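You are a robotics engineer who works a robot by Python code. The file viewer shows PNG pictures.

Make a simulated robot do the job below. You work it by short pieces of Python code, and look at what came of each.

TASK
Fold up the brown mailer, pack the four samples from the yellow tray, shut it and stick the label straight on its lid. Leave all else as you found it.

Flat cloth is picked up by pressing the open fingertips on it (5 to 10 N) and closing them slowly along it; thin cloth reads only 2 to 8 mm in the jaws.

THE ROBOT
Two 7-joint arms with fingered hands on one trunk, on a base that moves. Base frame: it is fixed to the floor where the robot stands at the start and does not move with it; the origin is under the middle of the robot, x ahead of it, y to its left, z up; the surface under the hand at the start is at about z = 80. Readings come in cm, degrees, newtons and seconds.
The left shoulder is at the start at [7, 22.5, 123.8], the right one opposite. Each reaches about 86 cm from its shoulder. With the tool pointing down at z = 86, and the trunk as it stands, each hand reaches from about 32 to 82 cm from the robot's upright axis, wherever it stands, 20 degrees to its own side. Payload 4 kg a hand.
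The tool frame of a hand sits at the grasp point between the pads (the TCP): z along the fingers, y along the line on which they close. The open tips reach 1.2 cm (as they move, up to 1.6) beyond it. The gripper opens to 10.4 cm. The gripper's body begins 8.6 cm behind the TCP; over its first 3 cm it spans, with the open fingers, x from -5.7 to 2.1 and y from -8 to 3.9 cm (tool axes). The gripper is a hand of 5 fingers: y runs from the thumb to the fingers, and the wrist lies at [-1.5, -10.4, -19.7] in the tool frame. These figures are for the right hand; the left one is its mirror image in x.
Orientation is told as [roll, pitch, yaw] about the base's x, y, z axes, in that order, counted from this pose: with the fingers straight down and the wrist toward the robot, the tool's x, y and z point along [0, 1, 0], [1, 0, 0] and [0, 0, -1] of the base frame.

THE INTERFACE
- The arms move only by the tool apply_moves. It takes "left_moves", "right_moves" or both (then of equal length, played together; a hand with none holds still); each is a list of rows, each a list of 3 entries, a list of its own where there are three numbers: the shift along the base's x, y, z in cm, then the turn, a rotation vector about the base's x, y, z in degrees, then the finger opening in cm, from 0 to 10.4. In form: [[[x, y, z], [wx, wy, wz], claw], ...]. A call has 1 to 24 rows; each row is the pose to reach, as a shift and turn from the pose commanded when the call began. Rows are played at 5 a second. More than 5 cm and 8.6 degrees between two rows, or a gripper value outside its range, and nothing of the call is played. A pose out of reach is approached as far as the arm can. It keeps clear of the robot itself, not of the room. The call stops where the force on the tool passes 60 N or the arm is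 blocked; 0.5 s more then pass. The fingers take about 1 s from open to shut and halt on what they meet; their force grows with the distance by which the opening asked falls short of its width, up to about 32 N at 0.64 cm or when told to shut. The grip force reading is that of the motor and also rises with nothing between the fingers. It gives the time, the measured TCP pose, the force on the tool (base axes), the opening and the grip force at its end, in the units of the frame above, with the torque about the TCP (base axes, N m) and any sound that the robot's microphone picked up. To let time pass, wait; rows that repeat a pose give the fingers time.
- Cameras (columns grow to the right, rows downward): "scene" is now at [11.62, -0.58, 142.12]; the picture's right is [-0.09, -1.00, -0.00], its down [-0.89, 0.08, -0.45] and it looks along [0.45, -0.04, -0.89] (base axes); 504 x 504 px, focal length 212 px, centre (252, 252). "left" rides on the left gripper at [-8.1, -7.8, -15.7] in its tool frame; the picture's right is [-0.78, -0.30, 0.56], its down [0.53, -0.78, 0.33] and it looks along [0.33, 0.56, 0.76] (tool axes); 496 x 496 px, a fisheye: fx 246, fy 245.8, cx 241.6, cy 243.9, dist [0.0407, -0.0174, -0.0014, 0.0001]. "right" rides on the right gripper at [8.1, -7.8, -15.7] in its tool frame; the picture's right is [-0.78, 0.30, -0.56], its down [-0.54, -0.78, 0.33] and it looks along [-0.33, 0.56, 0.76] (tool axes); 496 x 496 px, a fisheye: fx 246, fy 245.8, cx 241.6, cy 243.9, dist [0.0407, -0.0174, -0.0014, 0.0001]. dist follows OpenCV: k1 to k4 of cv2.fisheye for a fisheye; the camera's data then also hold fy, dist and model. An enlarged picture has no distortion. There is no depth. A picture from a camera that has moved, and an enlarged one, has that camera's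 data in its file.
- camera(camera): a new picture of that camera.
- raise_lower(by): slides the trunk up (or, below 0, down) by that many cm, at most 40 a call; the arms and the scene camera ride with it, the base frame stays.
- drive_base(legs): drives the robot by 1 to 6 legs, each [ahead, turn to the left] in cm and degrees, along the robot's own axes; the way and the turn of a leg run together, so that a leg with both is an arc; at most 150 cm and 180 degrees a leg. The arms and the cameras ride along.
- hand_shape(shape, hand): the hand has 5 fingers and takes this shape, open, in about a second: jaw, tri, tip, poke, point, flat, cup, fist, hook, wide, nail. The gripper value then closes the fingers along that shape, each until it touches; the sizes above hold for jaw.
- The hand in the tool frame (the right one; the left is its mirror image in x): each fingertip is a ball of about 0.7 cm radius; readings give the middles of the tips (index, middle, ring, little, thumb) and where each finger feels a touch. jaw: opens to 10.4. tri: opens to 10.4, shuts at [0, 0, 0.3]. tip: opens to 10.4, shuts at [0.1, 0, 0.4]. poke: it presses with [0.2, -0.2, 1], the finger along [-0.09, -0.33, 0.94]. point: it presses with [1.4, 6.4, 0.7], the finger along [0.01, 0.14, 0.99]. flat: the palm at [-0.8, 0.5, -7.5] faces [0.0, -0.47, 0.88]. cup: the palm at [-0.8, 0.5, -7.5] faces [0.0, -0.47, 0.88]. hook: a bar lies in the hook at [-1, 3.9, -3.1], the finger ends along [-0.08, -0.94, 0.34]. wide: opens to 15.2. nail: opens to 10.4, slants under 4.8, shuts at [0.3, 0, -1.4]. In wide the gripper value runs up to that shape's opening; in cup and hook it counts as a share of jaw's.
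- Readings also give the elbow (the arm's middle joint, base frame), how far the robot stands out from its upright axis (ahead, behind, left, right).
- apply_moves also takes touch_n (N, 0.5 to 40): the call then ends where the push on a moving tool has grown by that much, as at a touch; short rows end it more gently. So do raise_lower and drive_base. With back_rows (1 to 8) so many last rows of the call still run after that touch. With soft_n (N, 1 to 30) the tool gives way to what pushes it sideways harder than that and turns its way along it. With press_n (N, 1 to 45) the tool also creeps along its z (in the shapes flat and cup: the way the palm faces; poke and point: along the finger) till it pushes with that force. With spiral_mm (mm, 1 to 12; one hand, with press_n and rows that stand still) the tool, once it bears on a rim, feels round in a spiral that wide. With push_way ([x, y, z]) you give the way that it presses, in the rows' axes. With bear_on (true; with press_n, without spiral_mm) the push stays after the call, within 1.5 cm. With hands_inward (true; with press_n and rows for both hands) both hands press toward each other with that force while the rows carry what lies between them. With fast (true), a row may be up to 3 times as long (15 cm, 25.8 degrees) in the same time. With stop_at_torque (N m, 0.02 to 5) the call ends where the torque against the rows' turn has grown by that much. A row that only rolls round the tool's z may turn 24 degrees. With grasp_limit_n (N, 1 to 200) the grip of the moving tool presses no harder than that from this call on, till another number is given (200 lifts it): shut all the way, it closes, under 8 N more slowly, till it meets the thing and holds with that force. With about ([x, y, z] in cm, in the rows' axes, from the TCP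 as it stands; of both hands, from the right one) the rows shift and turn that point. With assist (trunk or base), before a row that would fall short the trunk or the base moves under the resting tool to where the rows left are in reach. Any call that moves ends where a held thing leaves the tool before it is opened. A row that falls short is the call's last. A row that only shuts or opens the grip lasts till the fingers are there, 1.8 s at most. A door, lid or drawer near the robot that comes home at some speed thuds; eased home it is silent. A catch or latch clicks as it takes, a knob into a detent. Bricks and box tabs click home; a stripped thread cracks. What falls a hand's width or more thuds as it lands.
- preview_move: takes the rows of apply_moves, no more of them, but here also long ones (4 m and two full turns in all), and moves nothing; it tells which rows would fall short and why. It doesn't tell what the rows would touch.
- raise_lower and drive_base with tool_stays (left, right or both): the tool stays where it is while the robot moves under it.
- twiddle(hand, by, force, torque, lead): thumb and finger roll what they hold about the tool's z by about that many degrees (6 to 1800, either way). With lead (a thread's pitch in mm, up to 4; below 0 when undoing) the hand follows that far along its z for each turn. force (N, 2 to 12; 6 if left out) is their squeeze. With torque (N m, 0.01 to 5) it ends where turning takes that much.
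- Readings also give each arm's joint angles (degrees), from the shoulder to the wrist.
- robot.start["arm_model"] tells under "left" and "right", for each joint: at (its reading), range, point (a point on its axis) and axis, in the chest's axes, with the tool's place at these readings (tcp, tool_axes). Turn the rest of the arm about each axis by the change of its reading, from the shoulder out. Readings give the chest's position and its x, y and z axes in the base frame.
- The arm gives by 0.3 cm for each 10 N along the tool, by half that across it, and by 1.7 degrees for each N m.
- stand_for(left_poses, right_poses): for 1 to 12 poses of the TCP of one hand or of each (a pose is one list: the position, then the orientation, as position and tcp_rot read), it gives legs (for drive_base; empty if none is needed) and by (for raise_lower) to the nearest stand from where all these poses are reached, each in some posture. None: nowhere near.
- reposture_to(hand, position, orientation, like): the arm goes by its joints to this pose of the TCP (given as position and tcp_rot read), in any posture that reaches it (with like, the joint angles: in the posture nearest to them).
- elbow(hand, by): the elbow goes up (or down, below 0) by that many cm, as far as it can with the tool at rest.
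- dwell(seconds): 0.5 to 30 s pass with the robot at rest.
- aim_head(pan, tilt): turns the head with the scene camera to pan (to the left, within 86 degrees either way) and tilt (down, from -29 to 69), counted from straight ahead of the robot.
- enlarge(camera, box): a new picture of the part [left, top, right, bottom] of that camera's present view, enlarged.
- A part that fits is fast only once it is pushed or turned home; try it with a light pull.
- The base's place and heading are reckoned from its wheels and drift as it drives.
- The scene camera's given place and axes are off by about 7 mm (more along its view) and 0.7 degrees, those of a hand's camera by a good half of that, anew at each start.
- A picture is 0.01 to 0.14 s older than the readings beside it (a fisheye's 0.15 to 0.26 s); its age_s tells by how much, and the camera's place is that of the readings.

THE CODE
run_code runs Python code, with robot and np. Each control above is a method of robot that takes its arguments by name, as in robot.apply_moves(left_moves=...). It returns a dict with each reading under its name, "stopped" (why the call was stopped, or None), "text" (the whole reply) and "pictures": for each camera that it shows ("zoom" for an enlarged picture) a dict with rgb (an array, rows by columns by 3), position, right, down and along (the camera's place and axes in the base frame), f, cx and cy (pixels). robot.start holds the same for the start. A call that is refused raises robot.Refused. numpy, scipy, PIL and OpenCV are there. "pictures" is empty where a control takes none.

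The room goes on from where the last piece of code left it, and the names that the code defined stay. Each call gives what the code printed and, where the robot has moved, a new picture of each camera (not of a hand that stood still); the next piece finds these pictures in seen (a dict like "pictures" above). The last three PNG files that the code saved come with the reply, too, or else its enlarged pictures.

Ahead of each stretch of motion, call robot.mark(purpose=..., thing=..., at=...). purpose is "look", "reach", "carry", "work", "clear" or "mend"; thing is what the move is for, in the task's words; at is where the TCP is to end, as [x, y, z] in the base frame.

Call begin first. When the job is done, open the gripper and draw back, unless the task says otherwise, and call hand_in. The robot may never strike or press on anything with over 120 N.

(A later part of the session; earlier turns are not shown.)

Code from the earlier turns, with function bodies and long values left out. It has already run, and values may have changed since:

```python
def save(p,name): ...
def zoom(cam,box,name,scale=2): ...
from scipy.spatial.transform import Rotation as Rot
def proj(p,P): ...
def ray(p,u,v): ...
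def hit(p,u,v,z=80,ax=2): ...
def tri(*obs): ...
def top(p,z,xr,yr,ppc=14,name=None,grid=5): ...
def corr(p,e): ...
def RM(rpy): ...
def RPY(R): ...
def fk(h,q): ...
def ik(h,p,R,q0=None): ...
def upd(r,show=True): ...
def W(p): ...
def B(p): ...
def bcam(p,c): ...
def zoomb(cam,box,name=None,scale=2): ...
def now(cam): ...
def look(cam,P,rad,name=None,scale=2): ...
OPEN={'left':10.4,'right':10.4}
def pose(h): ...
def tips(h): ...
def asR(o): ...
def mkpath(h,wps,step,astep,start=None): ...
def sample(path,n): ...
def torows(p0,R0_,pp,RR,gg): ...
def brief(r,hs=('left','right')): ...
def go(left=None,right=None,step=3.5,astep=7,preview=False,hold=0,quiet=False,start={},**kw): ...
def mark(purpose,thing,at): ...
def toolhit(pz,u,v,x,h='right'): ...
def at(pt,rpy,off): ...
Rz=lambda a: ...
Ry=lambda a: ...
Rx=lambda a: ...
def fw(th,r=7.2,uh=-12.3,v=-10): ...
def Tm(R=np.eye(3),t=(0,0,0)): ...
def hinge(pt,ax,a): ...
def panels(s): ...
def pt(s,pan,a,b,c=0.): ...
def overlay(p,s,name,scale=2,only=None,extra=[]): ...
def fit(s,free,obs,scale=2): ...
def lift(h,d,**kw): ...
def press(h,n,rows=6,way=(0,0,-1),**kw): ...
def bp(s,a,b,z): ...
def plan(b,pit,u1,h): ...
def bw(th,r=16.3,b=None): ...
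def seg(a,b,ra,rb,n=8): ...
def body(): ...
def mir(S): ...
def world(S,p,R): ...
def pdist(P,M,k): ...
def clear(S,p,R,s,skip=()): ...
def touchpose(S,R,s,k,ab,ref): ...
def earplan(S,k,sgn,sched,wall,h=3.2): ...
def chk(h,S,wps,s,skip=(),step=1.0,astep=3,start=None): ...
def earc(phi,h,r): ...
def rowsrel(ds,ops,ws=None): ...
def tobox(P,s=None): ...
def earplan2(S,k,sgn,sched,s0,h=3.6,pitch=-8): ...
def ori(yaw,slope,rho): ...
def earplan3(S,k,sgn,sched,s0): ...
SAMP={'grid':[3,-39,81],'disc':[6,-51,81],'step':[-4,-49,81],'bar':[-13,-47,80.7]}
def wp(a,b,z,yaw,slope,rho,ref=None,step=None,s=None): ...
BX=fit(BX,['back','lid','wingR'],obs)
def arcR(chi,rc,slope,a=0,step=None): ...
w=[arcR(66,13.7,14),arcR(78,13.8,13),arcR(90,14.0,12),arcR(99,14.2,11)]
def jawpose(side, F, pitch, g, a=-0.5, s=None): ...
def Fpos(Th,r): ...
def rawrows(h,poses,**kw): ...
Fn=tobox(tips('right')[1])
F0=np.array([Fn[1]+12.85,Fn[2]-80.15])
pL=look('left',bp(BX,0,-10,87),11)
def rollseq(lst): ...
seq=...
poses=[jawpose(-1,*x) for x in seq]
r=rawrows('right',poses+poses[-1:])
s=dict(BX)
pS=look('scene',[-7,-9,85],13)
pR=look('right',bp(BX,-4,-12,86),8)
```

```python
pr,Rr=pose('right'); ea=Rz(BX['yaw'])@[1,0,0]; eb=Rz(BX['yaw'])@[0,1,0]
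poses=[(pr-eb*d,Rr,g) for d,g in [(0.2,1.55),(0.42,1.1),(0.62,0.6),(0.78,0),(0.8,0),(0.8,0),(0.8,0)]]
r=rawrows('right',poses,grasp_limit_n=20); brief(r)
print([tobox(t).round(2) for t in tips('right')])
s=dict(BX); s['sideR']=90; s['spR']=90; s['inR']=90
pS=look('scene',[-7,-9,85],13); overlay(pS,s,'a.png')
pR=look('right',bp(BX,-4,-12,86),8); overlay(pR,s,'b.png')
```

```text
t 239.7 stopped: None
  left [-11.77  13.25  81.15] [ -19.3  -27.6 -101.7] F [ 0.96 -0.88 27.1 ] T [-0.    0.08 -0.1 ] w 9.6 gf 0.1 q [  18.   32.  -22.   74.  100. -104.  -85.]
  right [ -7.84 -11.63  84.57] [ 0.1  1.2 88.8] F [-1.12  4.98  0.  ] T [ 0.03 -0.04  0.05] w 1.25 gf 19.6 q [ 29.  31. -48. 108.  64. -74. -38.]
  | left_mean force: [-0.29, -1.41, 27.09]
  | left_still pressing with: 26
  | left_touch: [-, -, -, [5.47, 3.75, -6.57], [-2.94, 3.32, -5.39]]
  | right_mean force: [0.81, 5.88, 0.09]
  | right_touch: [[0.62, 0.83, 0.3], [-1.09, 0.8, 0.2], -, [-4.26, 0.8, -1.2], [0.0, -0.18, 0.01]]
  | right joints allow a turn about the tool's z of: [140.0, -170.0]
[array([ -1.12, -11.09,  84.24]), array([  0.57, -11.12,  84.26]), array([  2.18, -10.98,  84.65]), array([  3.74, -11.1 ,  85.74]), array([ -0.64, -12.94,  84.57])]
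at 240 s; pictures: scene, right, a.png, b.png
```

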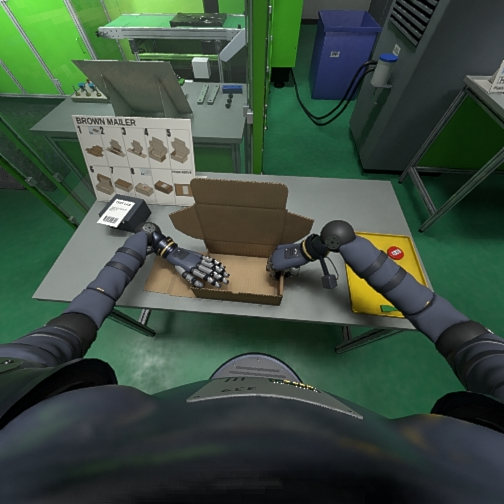

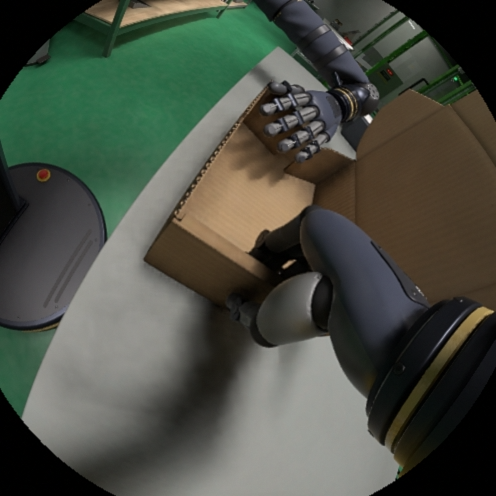

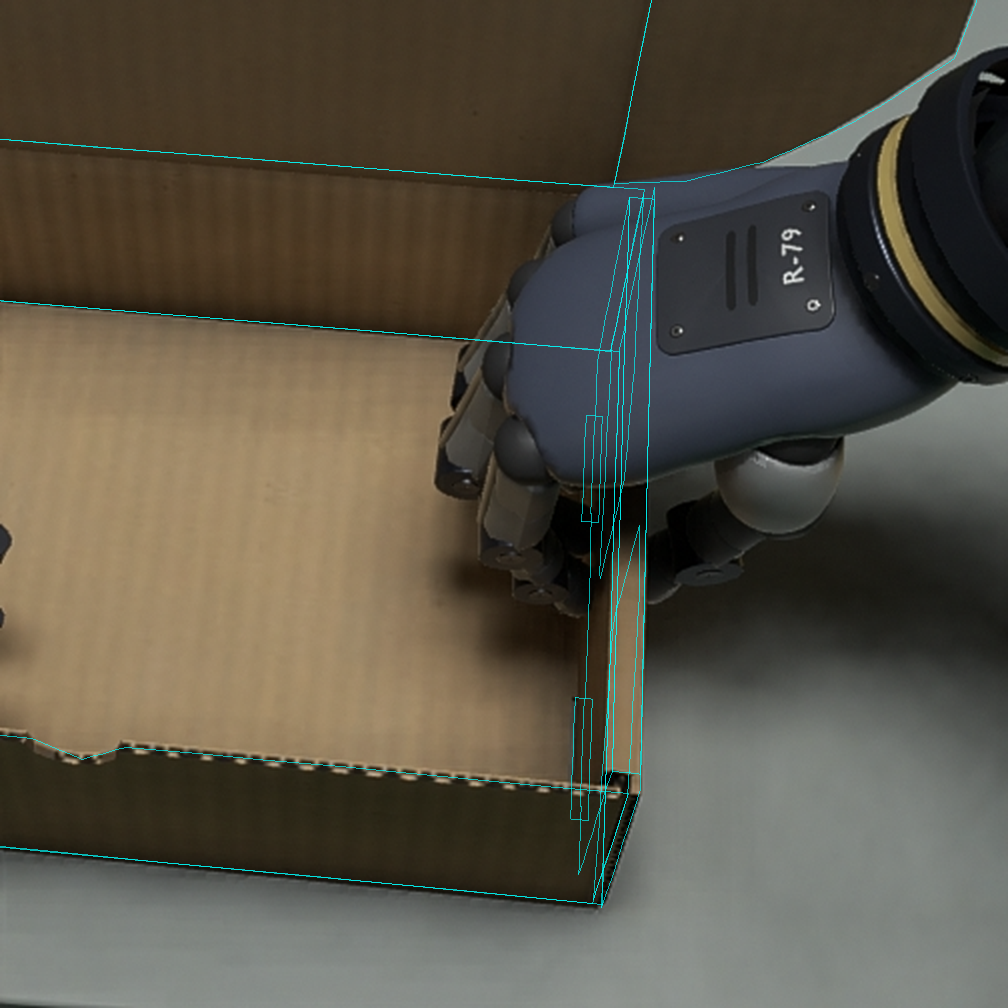

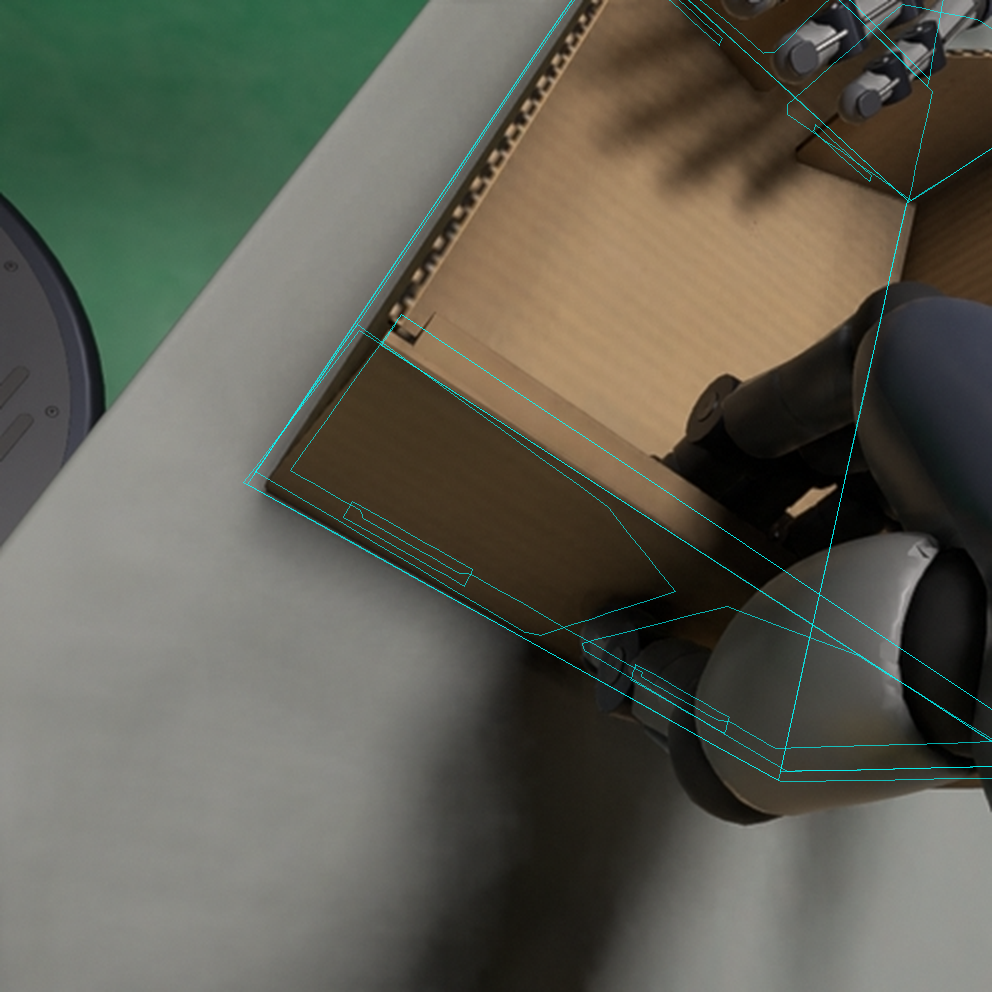

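```python
print(r['text'][-900:])
pS=look('scene',bp(BX,-3,-12.2,82),4.5,'a.png')
pL=look('left',bp(BX,2,-12,83),10,'b.png')
pR=look('right',bp(BX,-7,-12.5,88),2.0,'c.png')
```

```text
osition: [32.14, -14.53, 84.57]
right_tcp_rot: [0.1, 1.2, 73.9]
right_ft_force: [0.2, 5.1, 0.0]
right_mean force: [0.81, 5.88, 0.09]
right_ft_torque: [0.02, -0.05, 0.05]
right_gripper_width: 1.25
right_gripper_force: 19.6
right_shape: jaw
right_fingertips: [[0.58, 1.31, 0.3], [-1.11, 1.28, 0.28], [-2.72, 1.41, -0.11], [-4.28, 1.27, -1.2], [0.1, -0.55, 0.01]]
right_touch: [[0.62, 0.83, 0.3], [-1.09, 0.8, 0.2], -, [-4.26, 0.8, -1.2], [0.0, -0.18, 0.01]]
right_joint angles: [28.8, 31.3, -48.3, 108.2, 64.3, -73.8, -37.5]
right_elbow: [5.48, -42.08, 98.8]
right joints allow a turn about the tool's z of: [140.0, -170.0]
trunk travel left (down, up): [-73.4, 20.6]
robot x, y, heading: [-5.24, 0.74, -14.6]
stands out: [53.0, 27.0, 46.8, 46.1]
chest position: [-5.96, 0.71, 123.92]
chest axes: [[0.9665, -0.2566, 0.0018], [0.2566, 0.9665, 0.0004], [-0.0018, 0.0001, 1.0]]
head pan, tilt: [5.0, 58.0]
at 240 s; pictures: a.png, b.png, c.png
```

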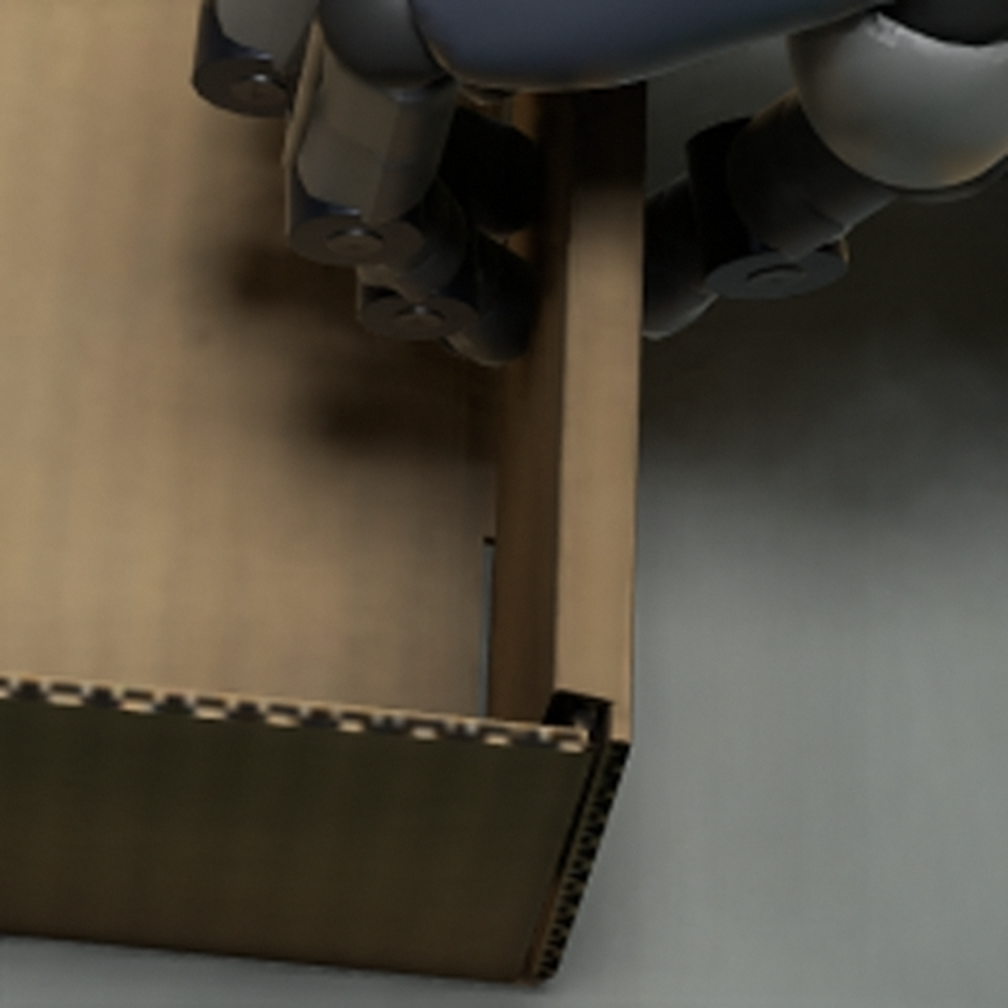

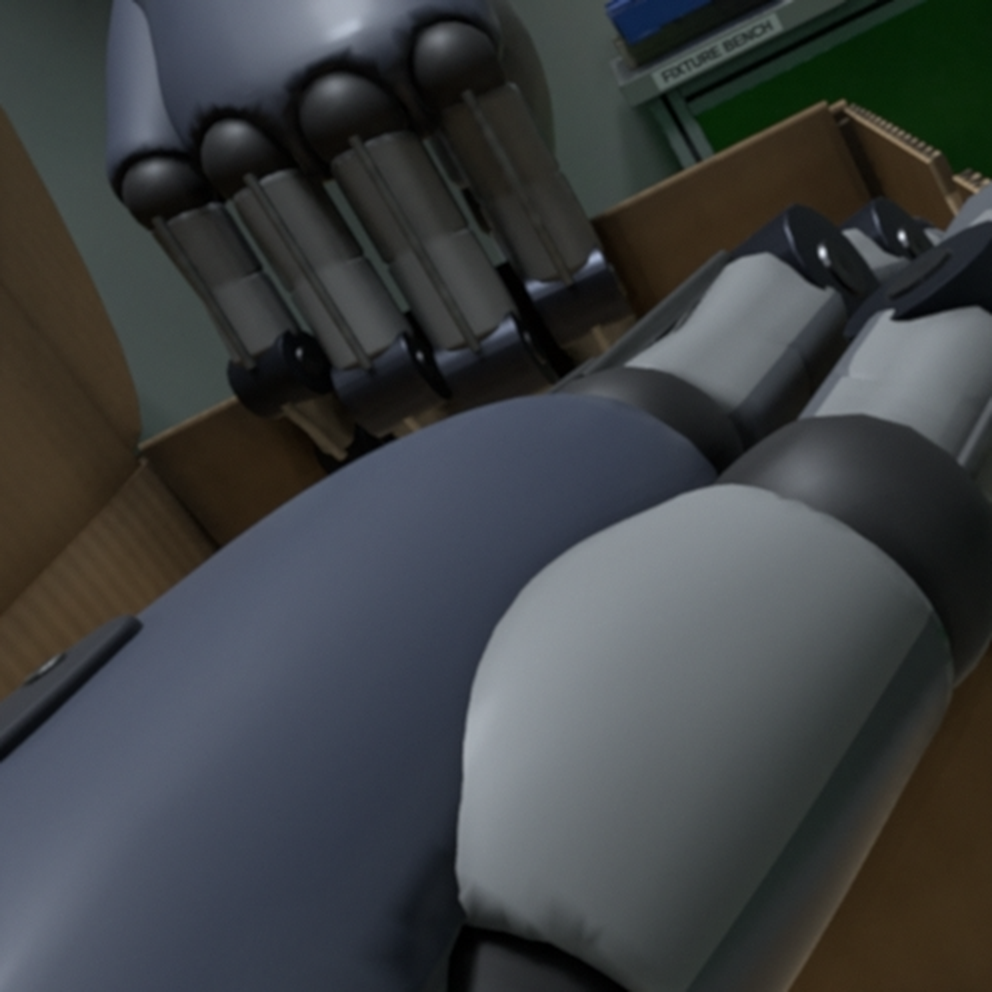

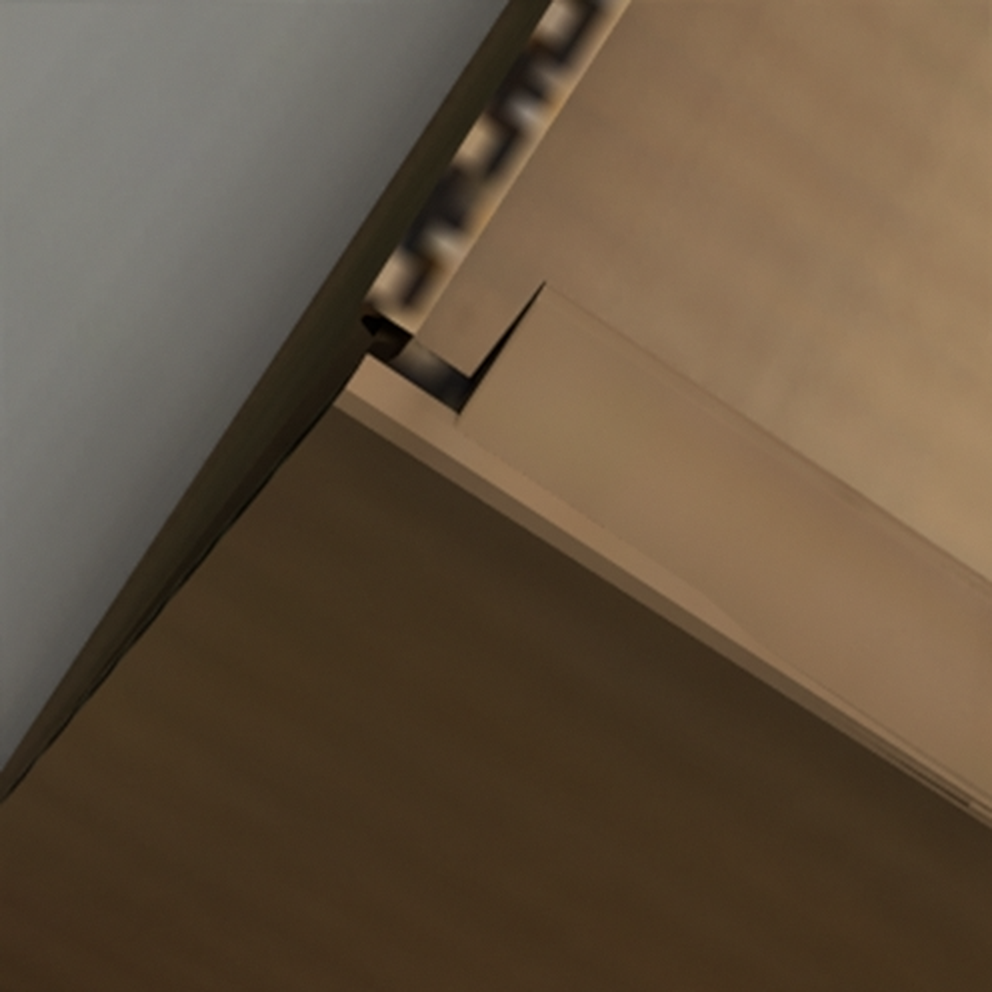

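```python
print([l for l in r['text'].split('\n') if 'sound' in l or 'click' in l or 'hear' in l], [k for k in r if 'sound' in k or 'hear' in k])
pr,Rr=pose('right')
poses=[(pr+eb*b+[0,0,-d],Rr,0) for b,d in [(0.15,0.1),(0.25,0.3),(0.25,0.5),(0.25,0.7),(0.25,0.9),(0.25,0.9),(0.25,0.9)]]
r=rawrows('right',poses,touch_n=35); brief(r)
pS=look('scene',bp(BX,-3,-12.2,82),4.5,'a.png')
pR=look('right',bp(BX,-7,-12.5,88),2.0,'c.png')
```

```text
[] []
t 241.6 stopped: None
  left [-11.8   13.15  81.19] [ -19.2  -27.7 -101.6] F [ 1.17  1.04 26.9 ] T [-0.2  -0.01 -0.04] w 9.6 gf 0.1 q [  19.   32.  -22.   74.  101. -104.  -86.]
  right [ -7.88 -11.49  84.56] [-0.3  0.9 88.8] F [-3.14 -1.04 15.3 ] T [ 0.06 -0.02  0.1 ] w 1.24 gf 20.0 q [ 29.  31. -48. 108.  64. -73. -38.]
  | left_mean force: [1.18, -0.14, 25.01]
  | left_still pressing with: 26
  | left_touch: [-, -, -, [5.47, 3.77, -6.5], [-2.89, 3.26, -5.53]]
  | right_mean force: [-2.22, -0.21, 14.41]
  | right_touch: [[0.54, 0.65, 0.29], [-1.08, 0.71, 0.26], -, [-4.33, 0.76, -1.18], [0.03, -0.19, 0.1]]
  | right joints allow a turn about the tool's z of: [130.0, -170.0]
at 242 s; pictures: scene, a.png, c.png
```

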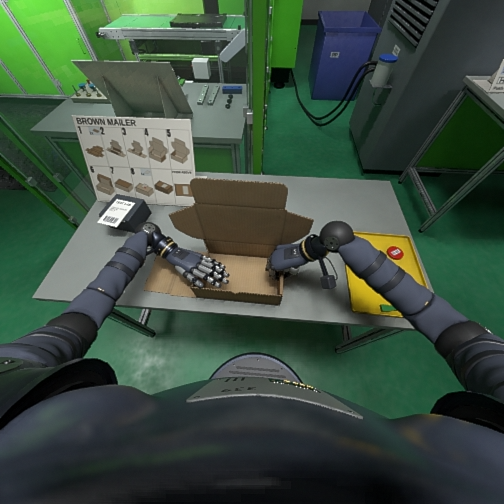

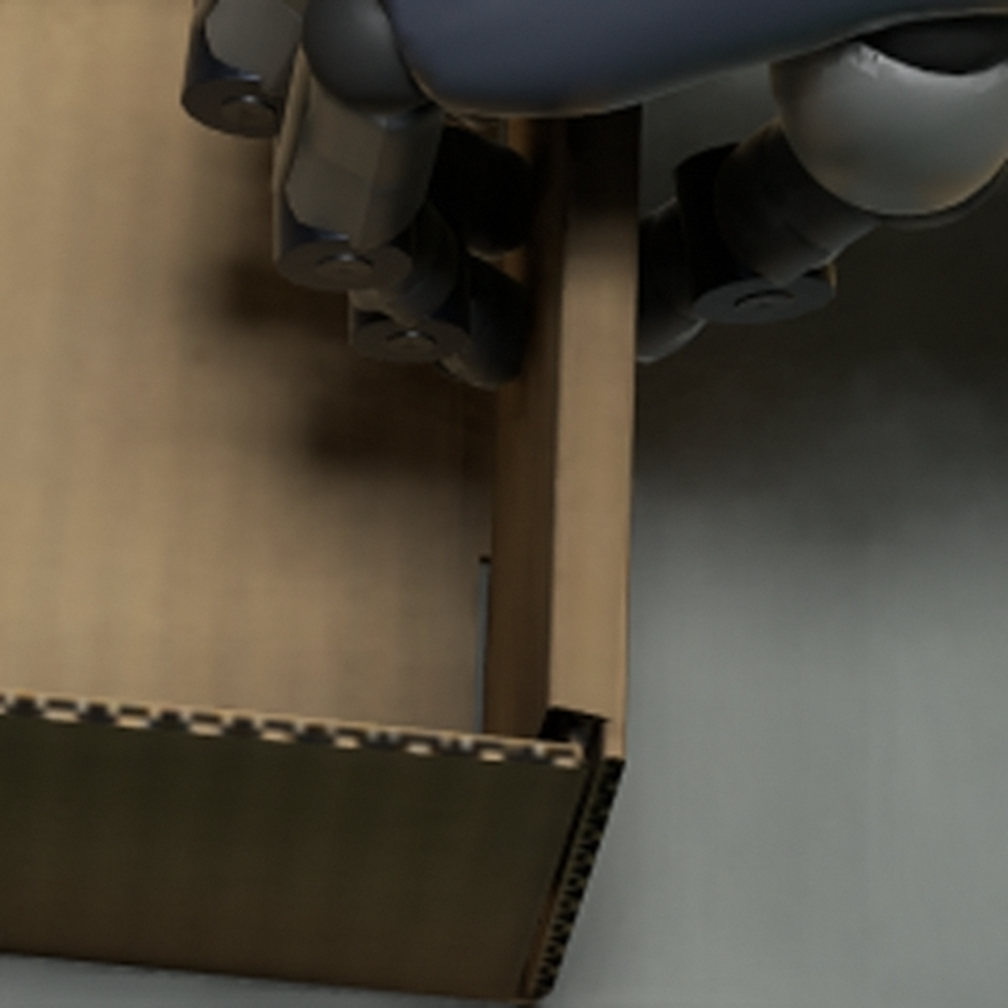

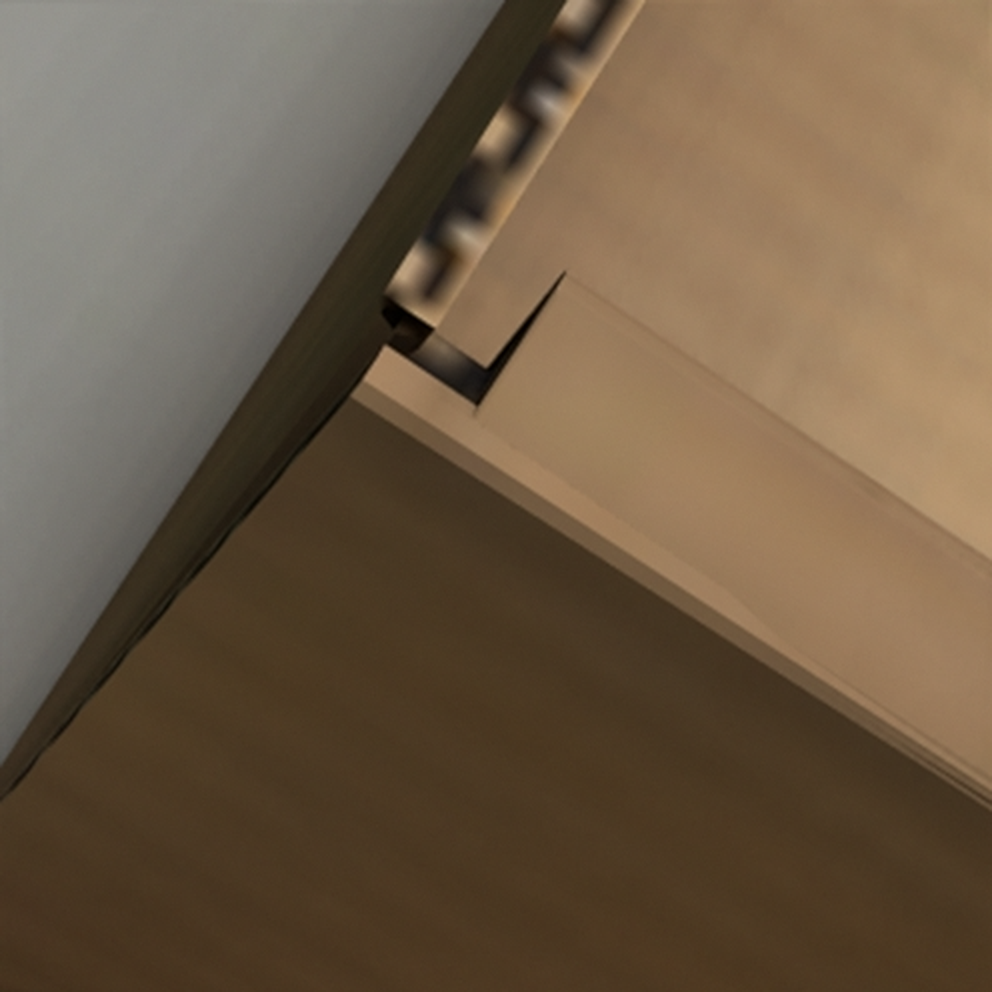

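```python
r=robot.apply_moves(right_moves=[[[0,0,0],[0,0,0],0]]*7,press_n=34,push_way=[0,0,-1]); upd(r,False); brief(r)
print([tobox(t).round(2) for t in tips('right')])
pS=look('scene',bp(BX,-3,-12.2,82),4.5,'a.png')
pR=look('right',bp(BX,-7,-12.5,88),2.0,'c.png')
```

```text
t 243.7 stopped: None
  left [-11.81  13.12  81.23] [ -19.3  -27.7 -101.4] F [ 2.27 -0.74 24.9 ] T [-0.18  0.03 -0.06] w 9.6 gf 0.1 q [  19.   32.  -22.   74.  101. -104.  -85.]
  right [ -7.64 -11.52  82.78] [-0.6  0.8 88.8] F [-2.05 -2.41 23.6 ] T [ 0.06 -0.04  0.11] w 1.3 gf 19.8 q [ 28.  31. -49. 106.  63. -71. -40.]
  | left_mean force: [1.99, -1.11, 24.97]
  | left_still pressing with: 26
  | left_touch: [-, -, -, [5.49, 3.89, -6.4], [-3.04, 3.29, -5.4]]
  | right_mean force: [-2.32, -1.51, 23.27]
  | right_touch: [[0.72, 0.7, 0.21], [-1.12, 0.49, 0.19], -, [-4.21, 0.63, -1.19], [0.01, -0.23, 0.01]]
  | right joints allow a turn about the tool's z of: [130.0, -170.0]
[array([ -1.06, -11.17,  82.49]), array([  0.72, -11.18,  82.53]), array([  2.37, -11.05,  83.01]), array([  3.86, -11.18,  84.14]), array([ -0.52, -13.1 ,  82.71])]
at 244 s; pictures: scene, right, a.png, c.png
```

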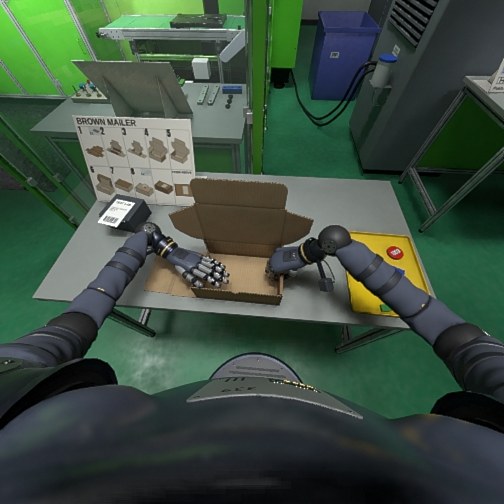

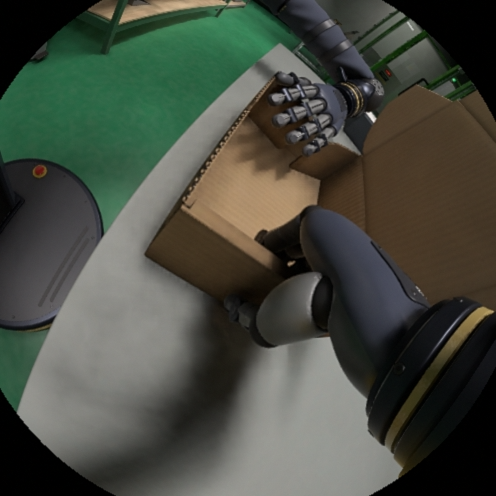

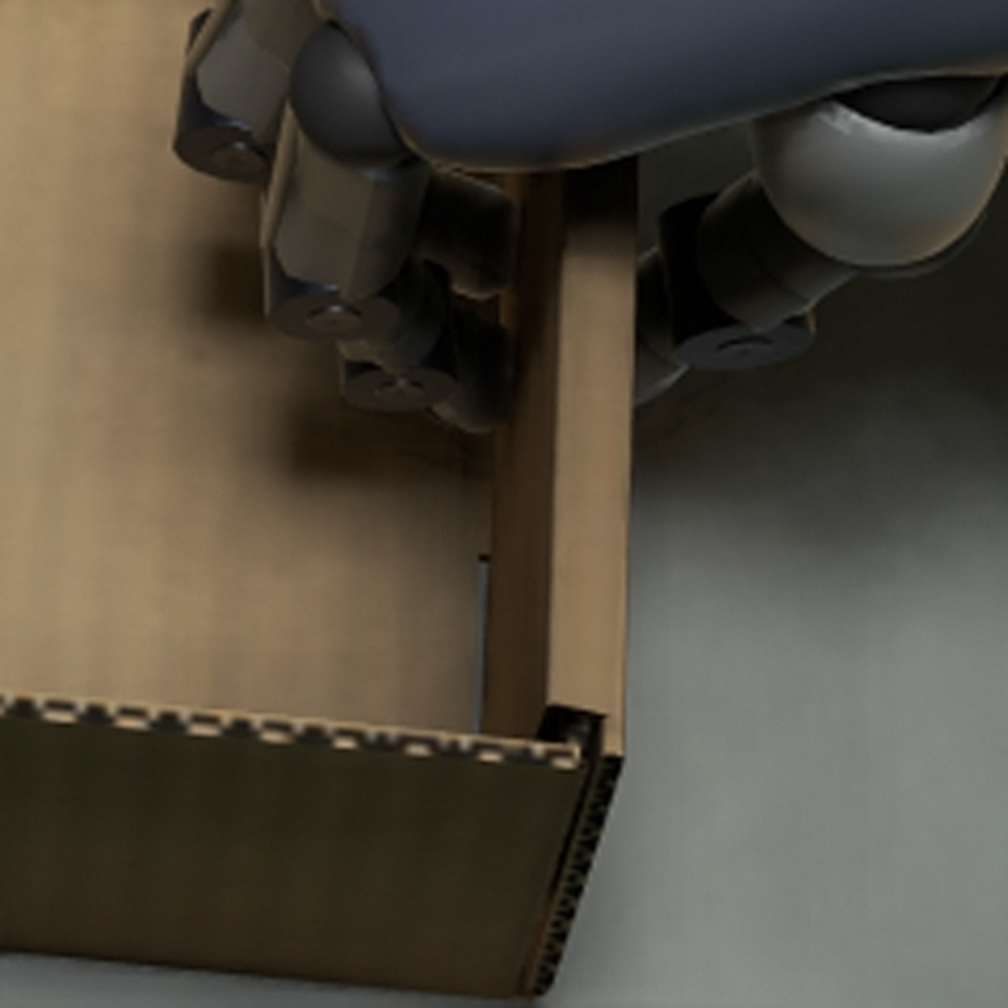

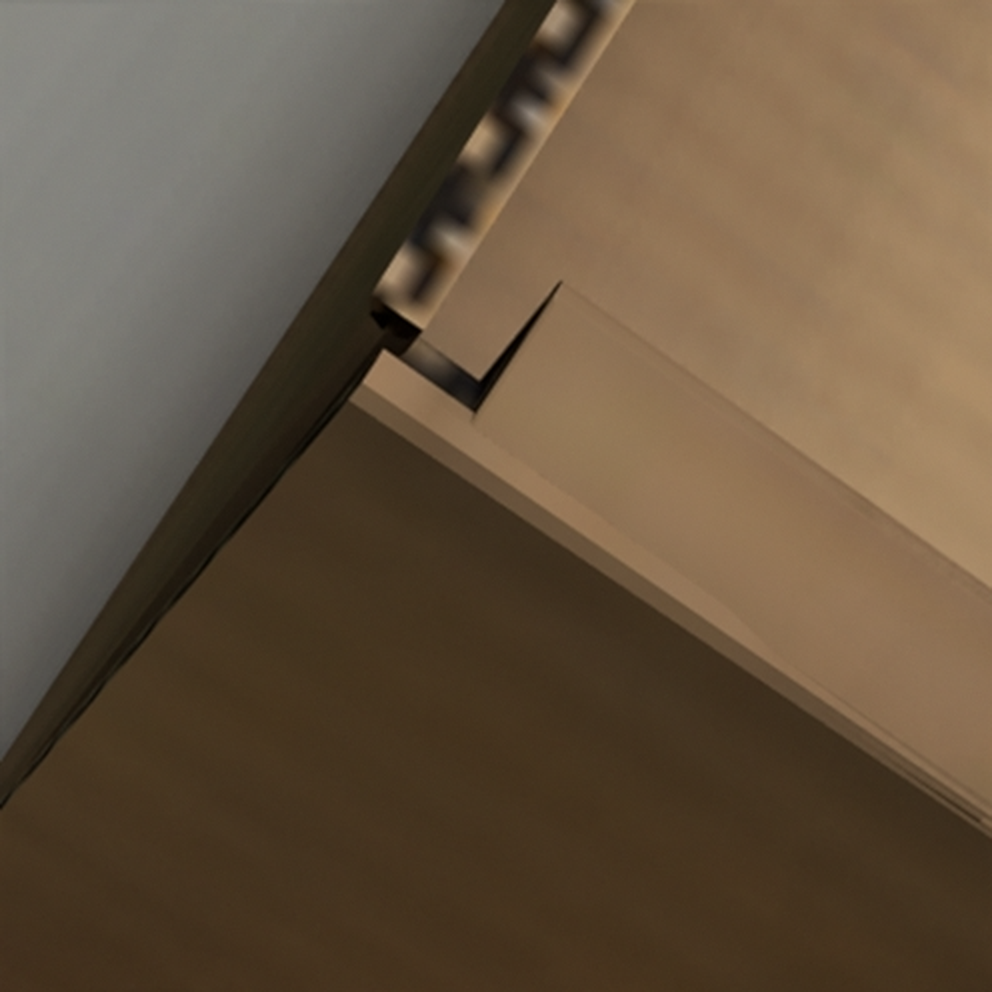

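```python
print(r['text']); print(list(r.keys()))
p=look('scene',bp(BX,-3.2,-12.1,80.3),1.6,'a.png')
pS=look('scene',bp(BX,-7,-12.5,87),2.5,'b.png')
```

```text
clock: 243.7
left_position: [34.68, 10.41, 81.23]
left_tcp_rot: [-19.3, -27.7, -116.3]
left_ft_force: [2.0, -1.3, 24.9]
left_mean force: [1.99, -1.11, 24.97]
left_still pressing with: 26
left_ft_torque: [-0.17, 0.08, -0.06]
left_gripper_width: 9.6
left_gripper_force: 0.1
left_shape: flat
left_fingertips: [[-1.14, 9.63, -2.45], [1.12, 10.59, -1.94], [3.28, 9.69, -2.44], [5.46, 7.44, -3.62], [-3.57, 5.82, -4.66]]
left_touch: [-, -, -, [5.49, 3.89, -6.4], [-3.04, 3.29, -5.4]]
left_joint angles: [18.7, 32.0, -22.4, 73.8, 100.6, -104.4, -85.4]
left_elbow: [21.64, 33.93, 97.76]
right_position: [32.36, -14.48, 82.78]
right_tcp_rot: [-0.6, 0.8, 73.9]
right_ft_force: [-2.6, -1.8, 23.6]
right_mean force: [-2.32, -1.51, 23.27]
right_ft_torque: [0.05, -0.05, 0.11]
right_gripper_width: 1.3
right_gripper_force: 19.8
right_shape: jaw
right_fingertips: [[0.72, 1.12, 0.27], [-1.06, 1.11, 0.25], [-2.72, 1.23, -0.22], [-4.22, 1.09, -1.33], [0.17, -0.82, 0.08]]
right_touch: [[0.72, 0.7, 0.21], [-1.12, 0.49, 0.19], -, [-4.21, 0.63, -1.19], [0.01, -0.23, 0.01]]
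right_joint angles: [27.6, 30.7, -49.0, 106.0, 63.3, -71.3, -39.7]
right_elbow: [5.35, -41.46, 98.5]
right joints allow a turn about the tool's z of: [130.0, -170.0]
trunk travel left (down, up): [-73.4, 20.6]
robot x, y, heading: [-5.24, 0.74, -14.6]
stands out: [53.0, 27.0, 46.7, 45.9]
chest position: [-6.19, 0.79, 123.97]
chest axes: [[0.9665, -0.2567, 0.0036], [0.2567, 0.9665, 0.0011], [-0.0038, -0.0001, 1.0]]
head pan, tilt: [5.0, 58.0]
['stopped', 'text', 'clock', 'left_position', 'left_tcp_rot', 'left_ft_force', 'left_mean force', 'left_still pressing with', 'left_ft_torque', 'left_gripper_width', 'left_gripper_force', 'left_shape', 'left_fingertips', 'left_touch', 'left_joint angles', 'left_elbow', 'right_position', 'right_tcp_rot', 'right_ft_force', 'right_mean force', 'right_ft_torque', 'right_gripper_width', 'right_gripper_force', 'right_shape', 'right_fingertips', 'right_touch', 'right_joint angles', 'right_elbow', "right joints allow a turn about the tool's z of", 'trunk travel left (down, up)', 'robot x, y, heading', 'stands out', 'chest position', 'chest axes', 'head pan, tilt', 'pictures']
at 244 s; pictures: a.png, b.png
```

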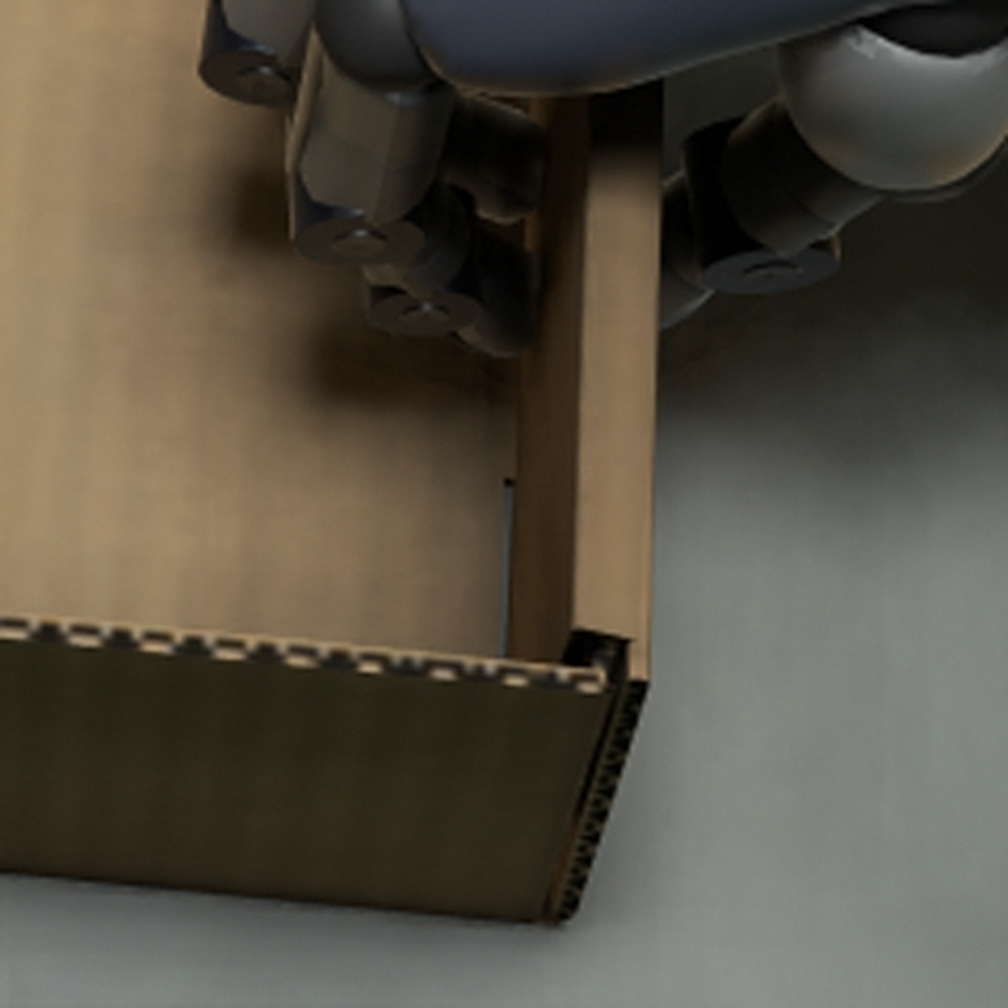

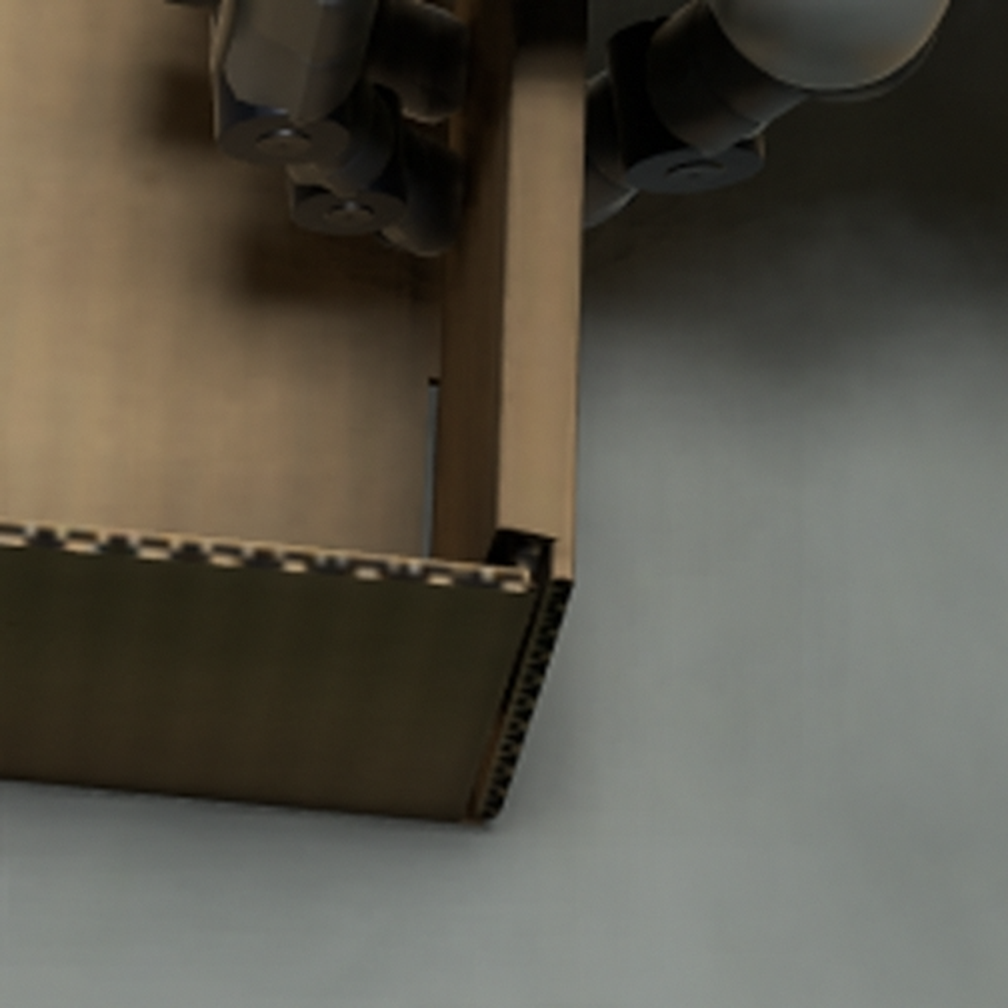

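```python
def edge_bz(*obs):
    A=[];b=[]
    for p_,u,v in obs:
        o=tobox(p_['position']); d=Rz(BX['yaw']).T@ray(p_,u/2,v/2); n=np.array([d[2],-d[1]]); n/=np.linalg.norm(n); A.append(n); b.append(n@o[1:])
    return np.linalg.lstsq(np.array(A),np.array(b),rcond=None)[0]
print('outer bevel',edge_bz((pR,350,402),(pS,574,578)))
print('outer top  ',edge_bz((pR,362,382),(pS,570,578)))
print('outer top inner',edge_bz((pR,385,350),(pS,552,578)))
print('junction',edge_bz((pR,474,418),(pS,554,538)))
print('spine inner',edge_bz((pR,561,282),(pS,498,529)))
print('front wall end',edge_bz((pR,420,330),(pS,530,570)))
print(tobox(pR['position']),tobox(pS['position']))
pR2=look('right',bp(BX,-4,-12.5,86),7,'a.png')
```

```text
outer bevel [-12.86  88.49]
outer top   [-12.81  88.57]
outer top inner [-12.62  88.57]
junction [-12.63  88.55]
spine inner [-12.01  88.8 ]
front wall end [-12.39  88.5 ]
[ -8.65 -19.91  98.88] [-29.54  -7.1  143.09]
at 244 s; pictures: a.png
```

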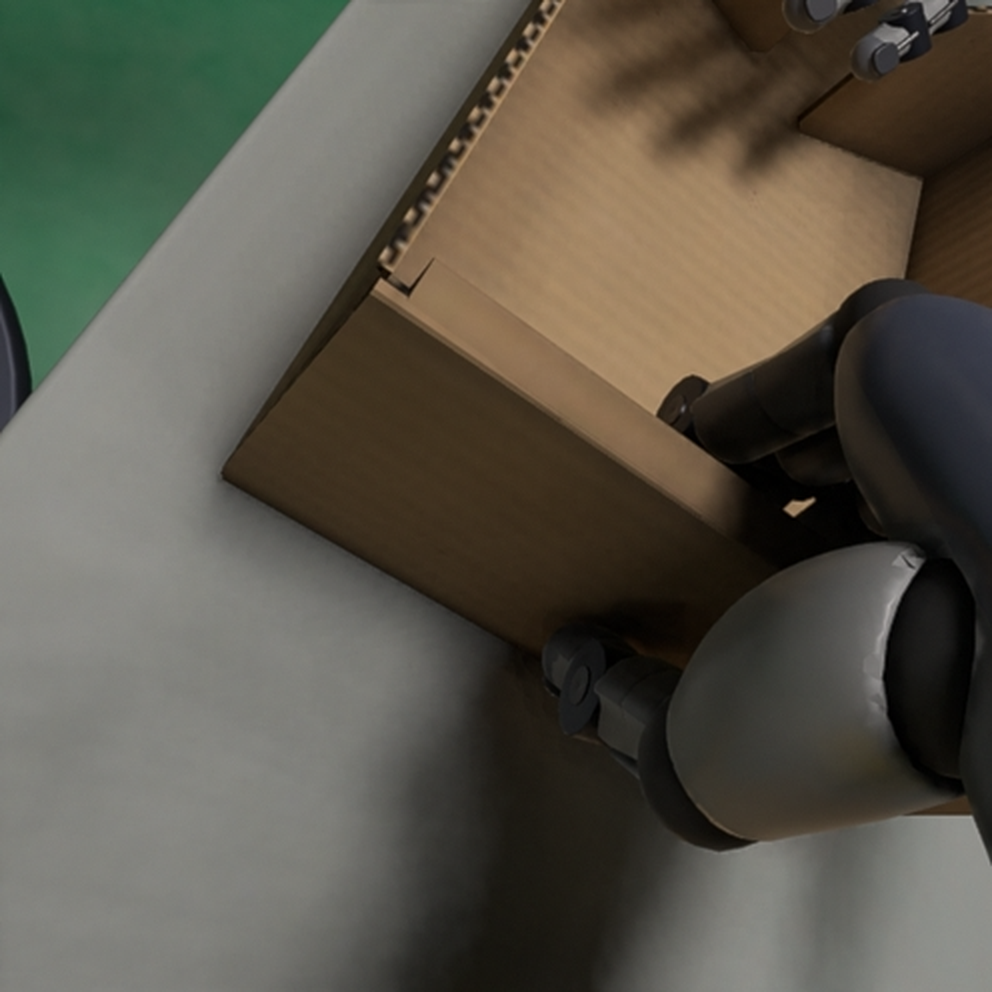

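```python
pr,Rr=pose('right')
poses=[(pr,Rot.from_rotvec(np.radians(d)*ea).as_matrix()@Rr,0) for d in (4,8,12,16,16,16,16,16,16,16)]
print(RPY(poses[-1][1]))
r=rawrows('right',poses,press_n=30,push_way=[0,0,-1],grasp_limit_n=10); brief(r)
print([tobox(t).round(2) for t in tips('right')])
pS=look('scene',bp(BX,-7,-12.5,87),2.5,'b.png')
pR=look('right',bp(BX,-7,-12.5,88),2.0,'c.png')
```

```text
[ -0.59 -15.2   88.83]
t 246.2 stopped: None
  left [-11.8   13.22  81.26] [ -19.5  -27.7 -101.5] F [ 2.73 -0.93 24.5 ] T [-0.11  0.13 -0.05] w 9.6 gf 0.2 q [  19.   32.  -22.   74.  100. -104.  -85.]
  right [ -7.53 -11.33  81.53] [ -2.5 -13.3  90.5] F [-1.09  6.02 29.9 ] T [-1.15 -0.72  0.69] w 1.24 gf 9.8 q [ 20.  33. -44. 102.  77. -60. -58.]
  | left_mean force: [1.58, -1.45, 24.7]
  | left_still pressing with: 26
  | left_touch: [-, -, -, [5.55, 3.87, -6.36], [-2.92, 3.26, -5.43]]
  | right_mean force: [1.06, 6.02, 27.27]
  | right_touch: [[0.63, 0.36, 0.19], [-0.98, 0.39, 0.03], -, [-4.93, 1.77, -6.6], [0.06, -0.59, 0.32]]
  | right joints allow a turn about the tool's z of: [110.0, -160.0]
[array([ -0.77, -11.15,  81.43]), array([  0.69, -11.04,  81.49]), array([  2.49, -11.12,  81.93]), array([  4.06, -10.49,  83.38]), array([ -0.29, -13.15,  81.02])]
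at 246 s; pictures: scene, right, b.png, c.png
```

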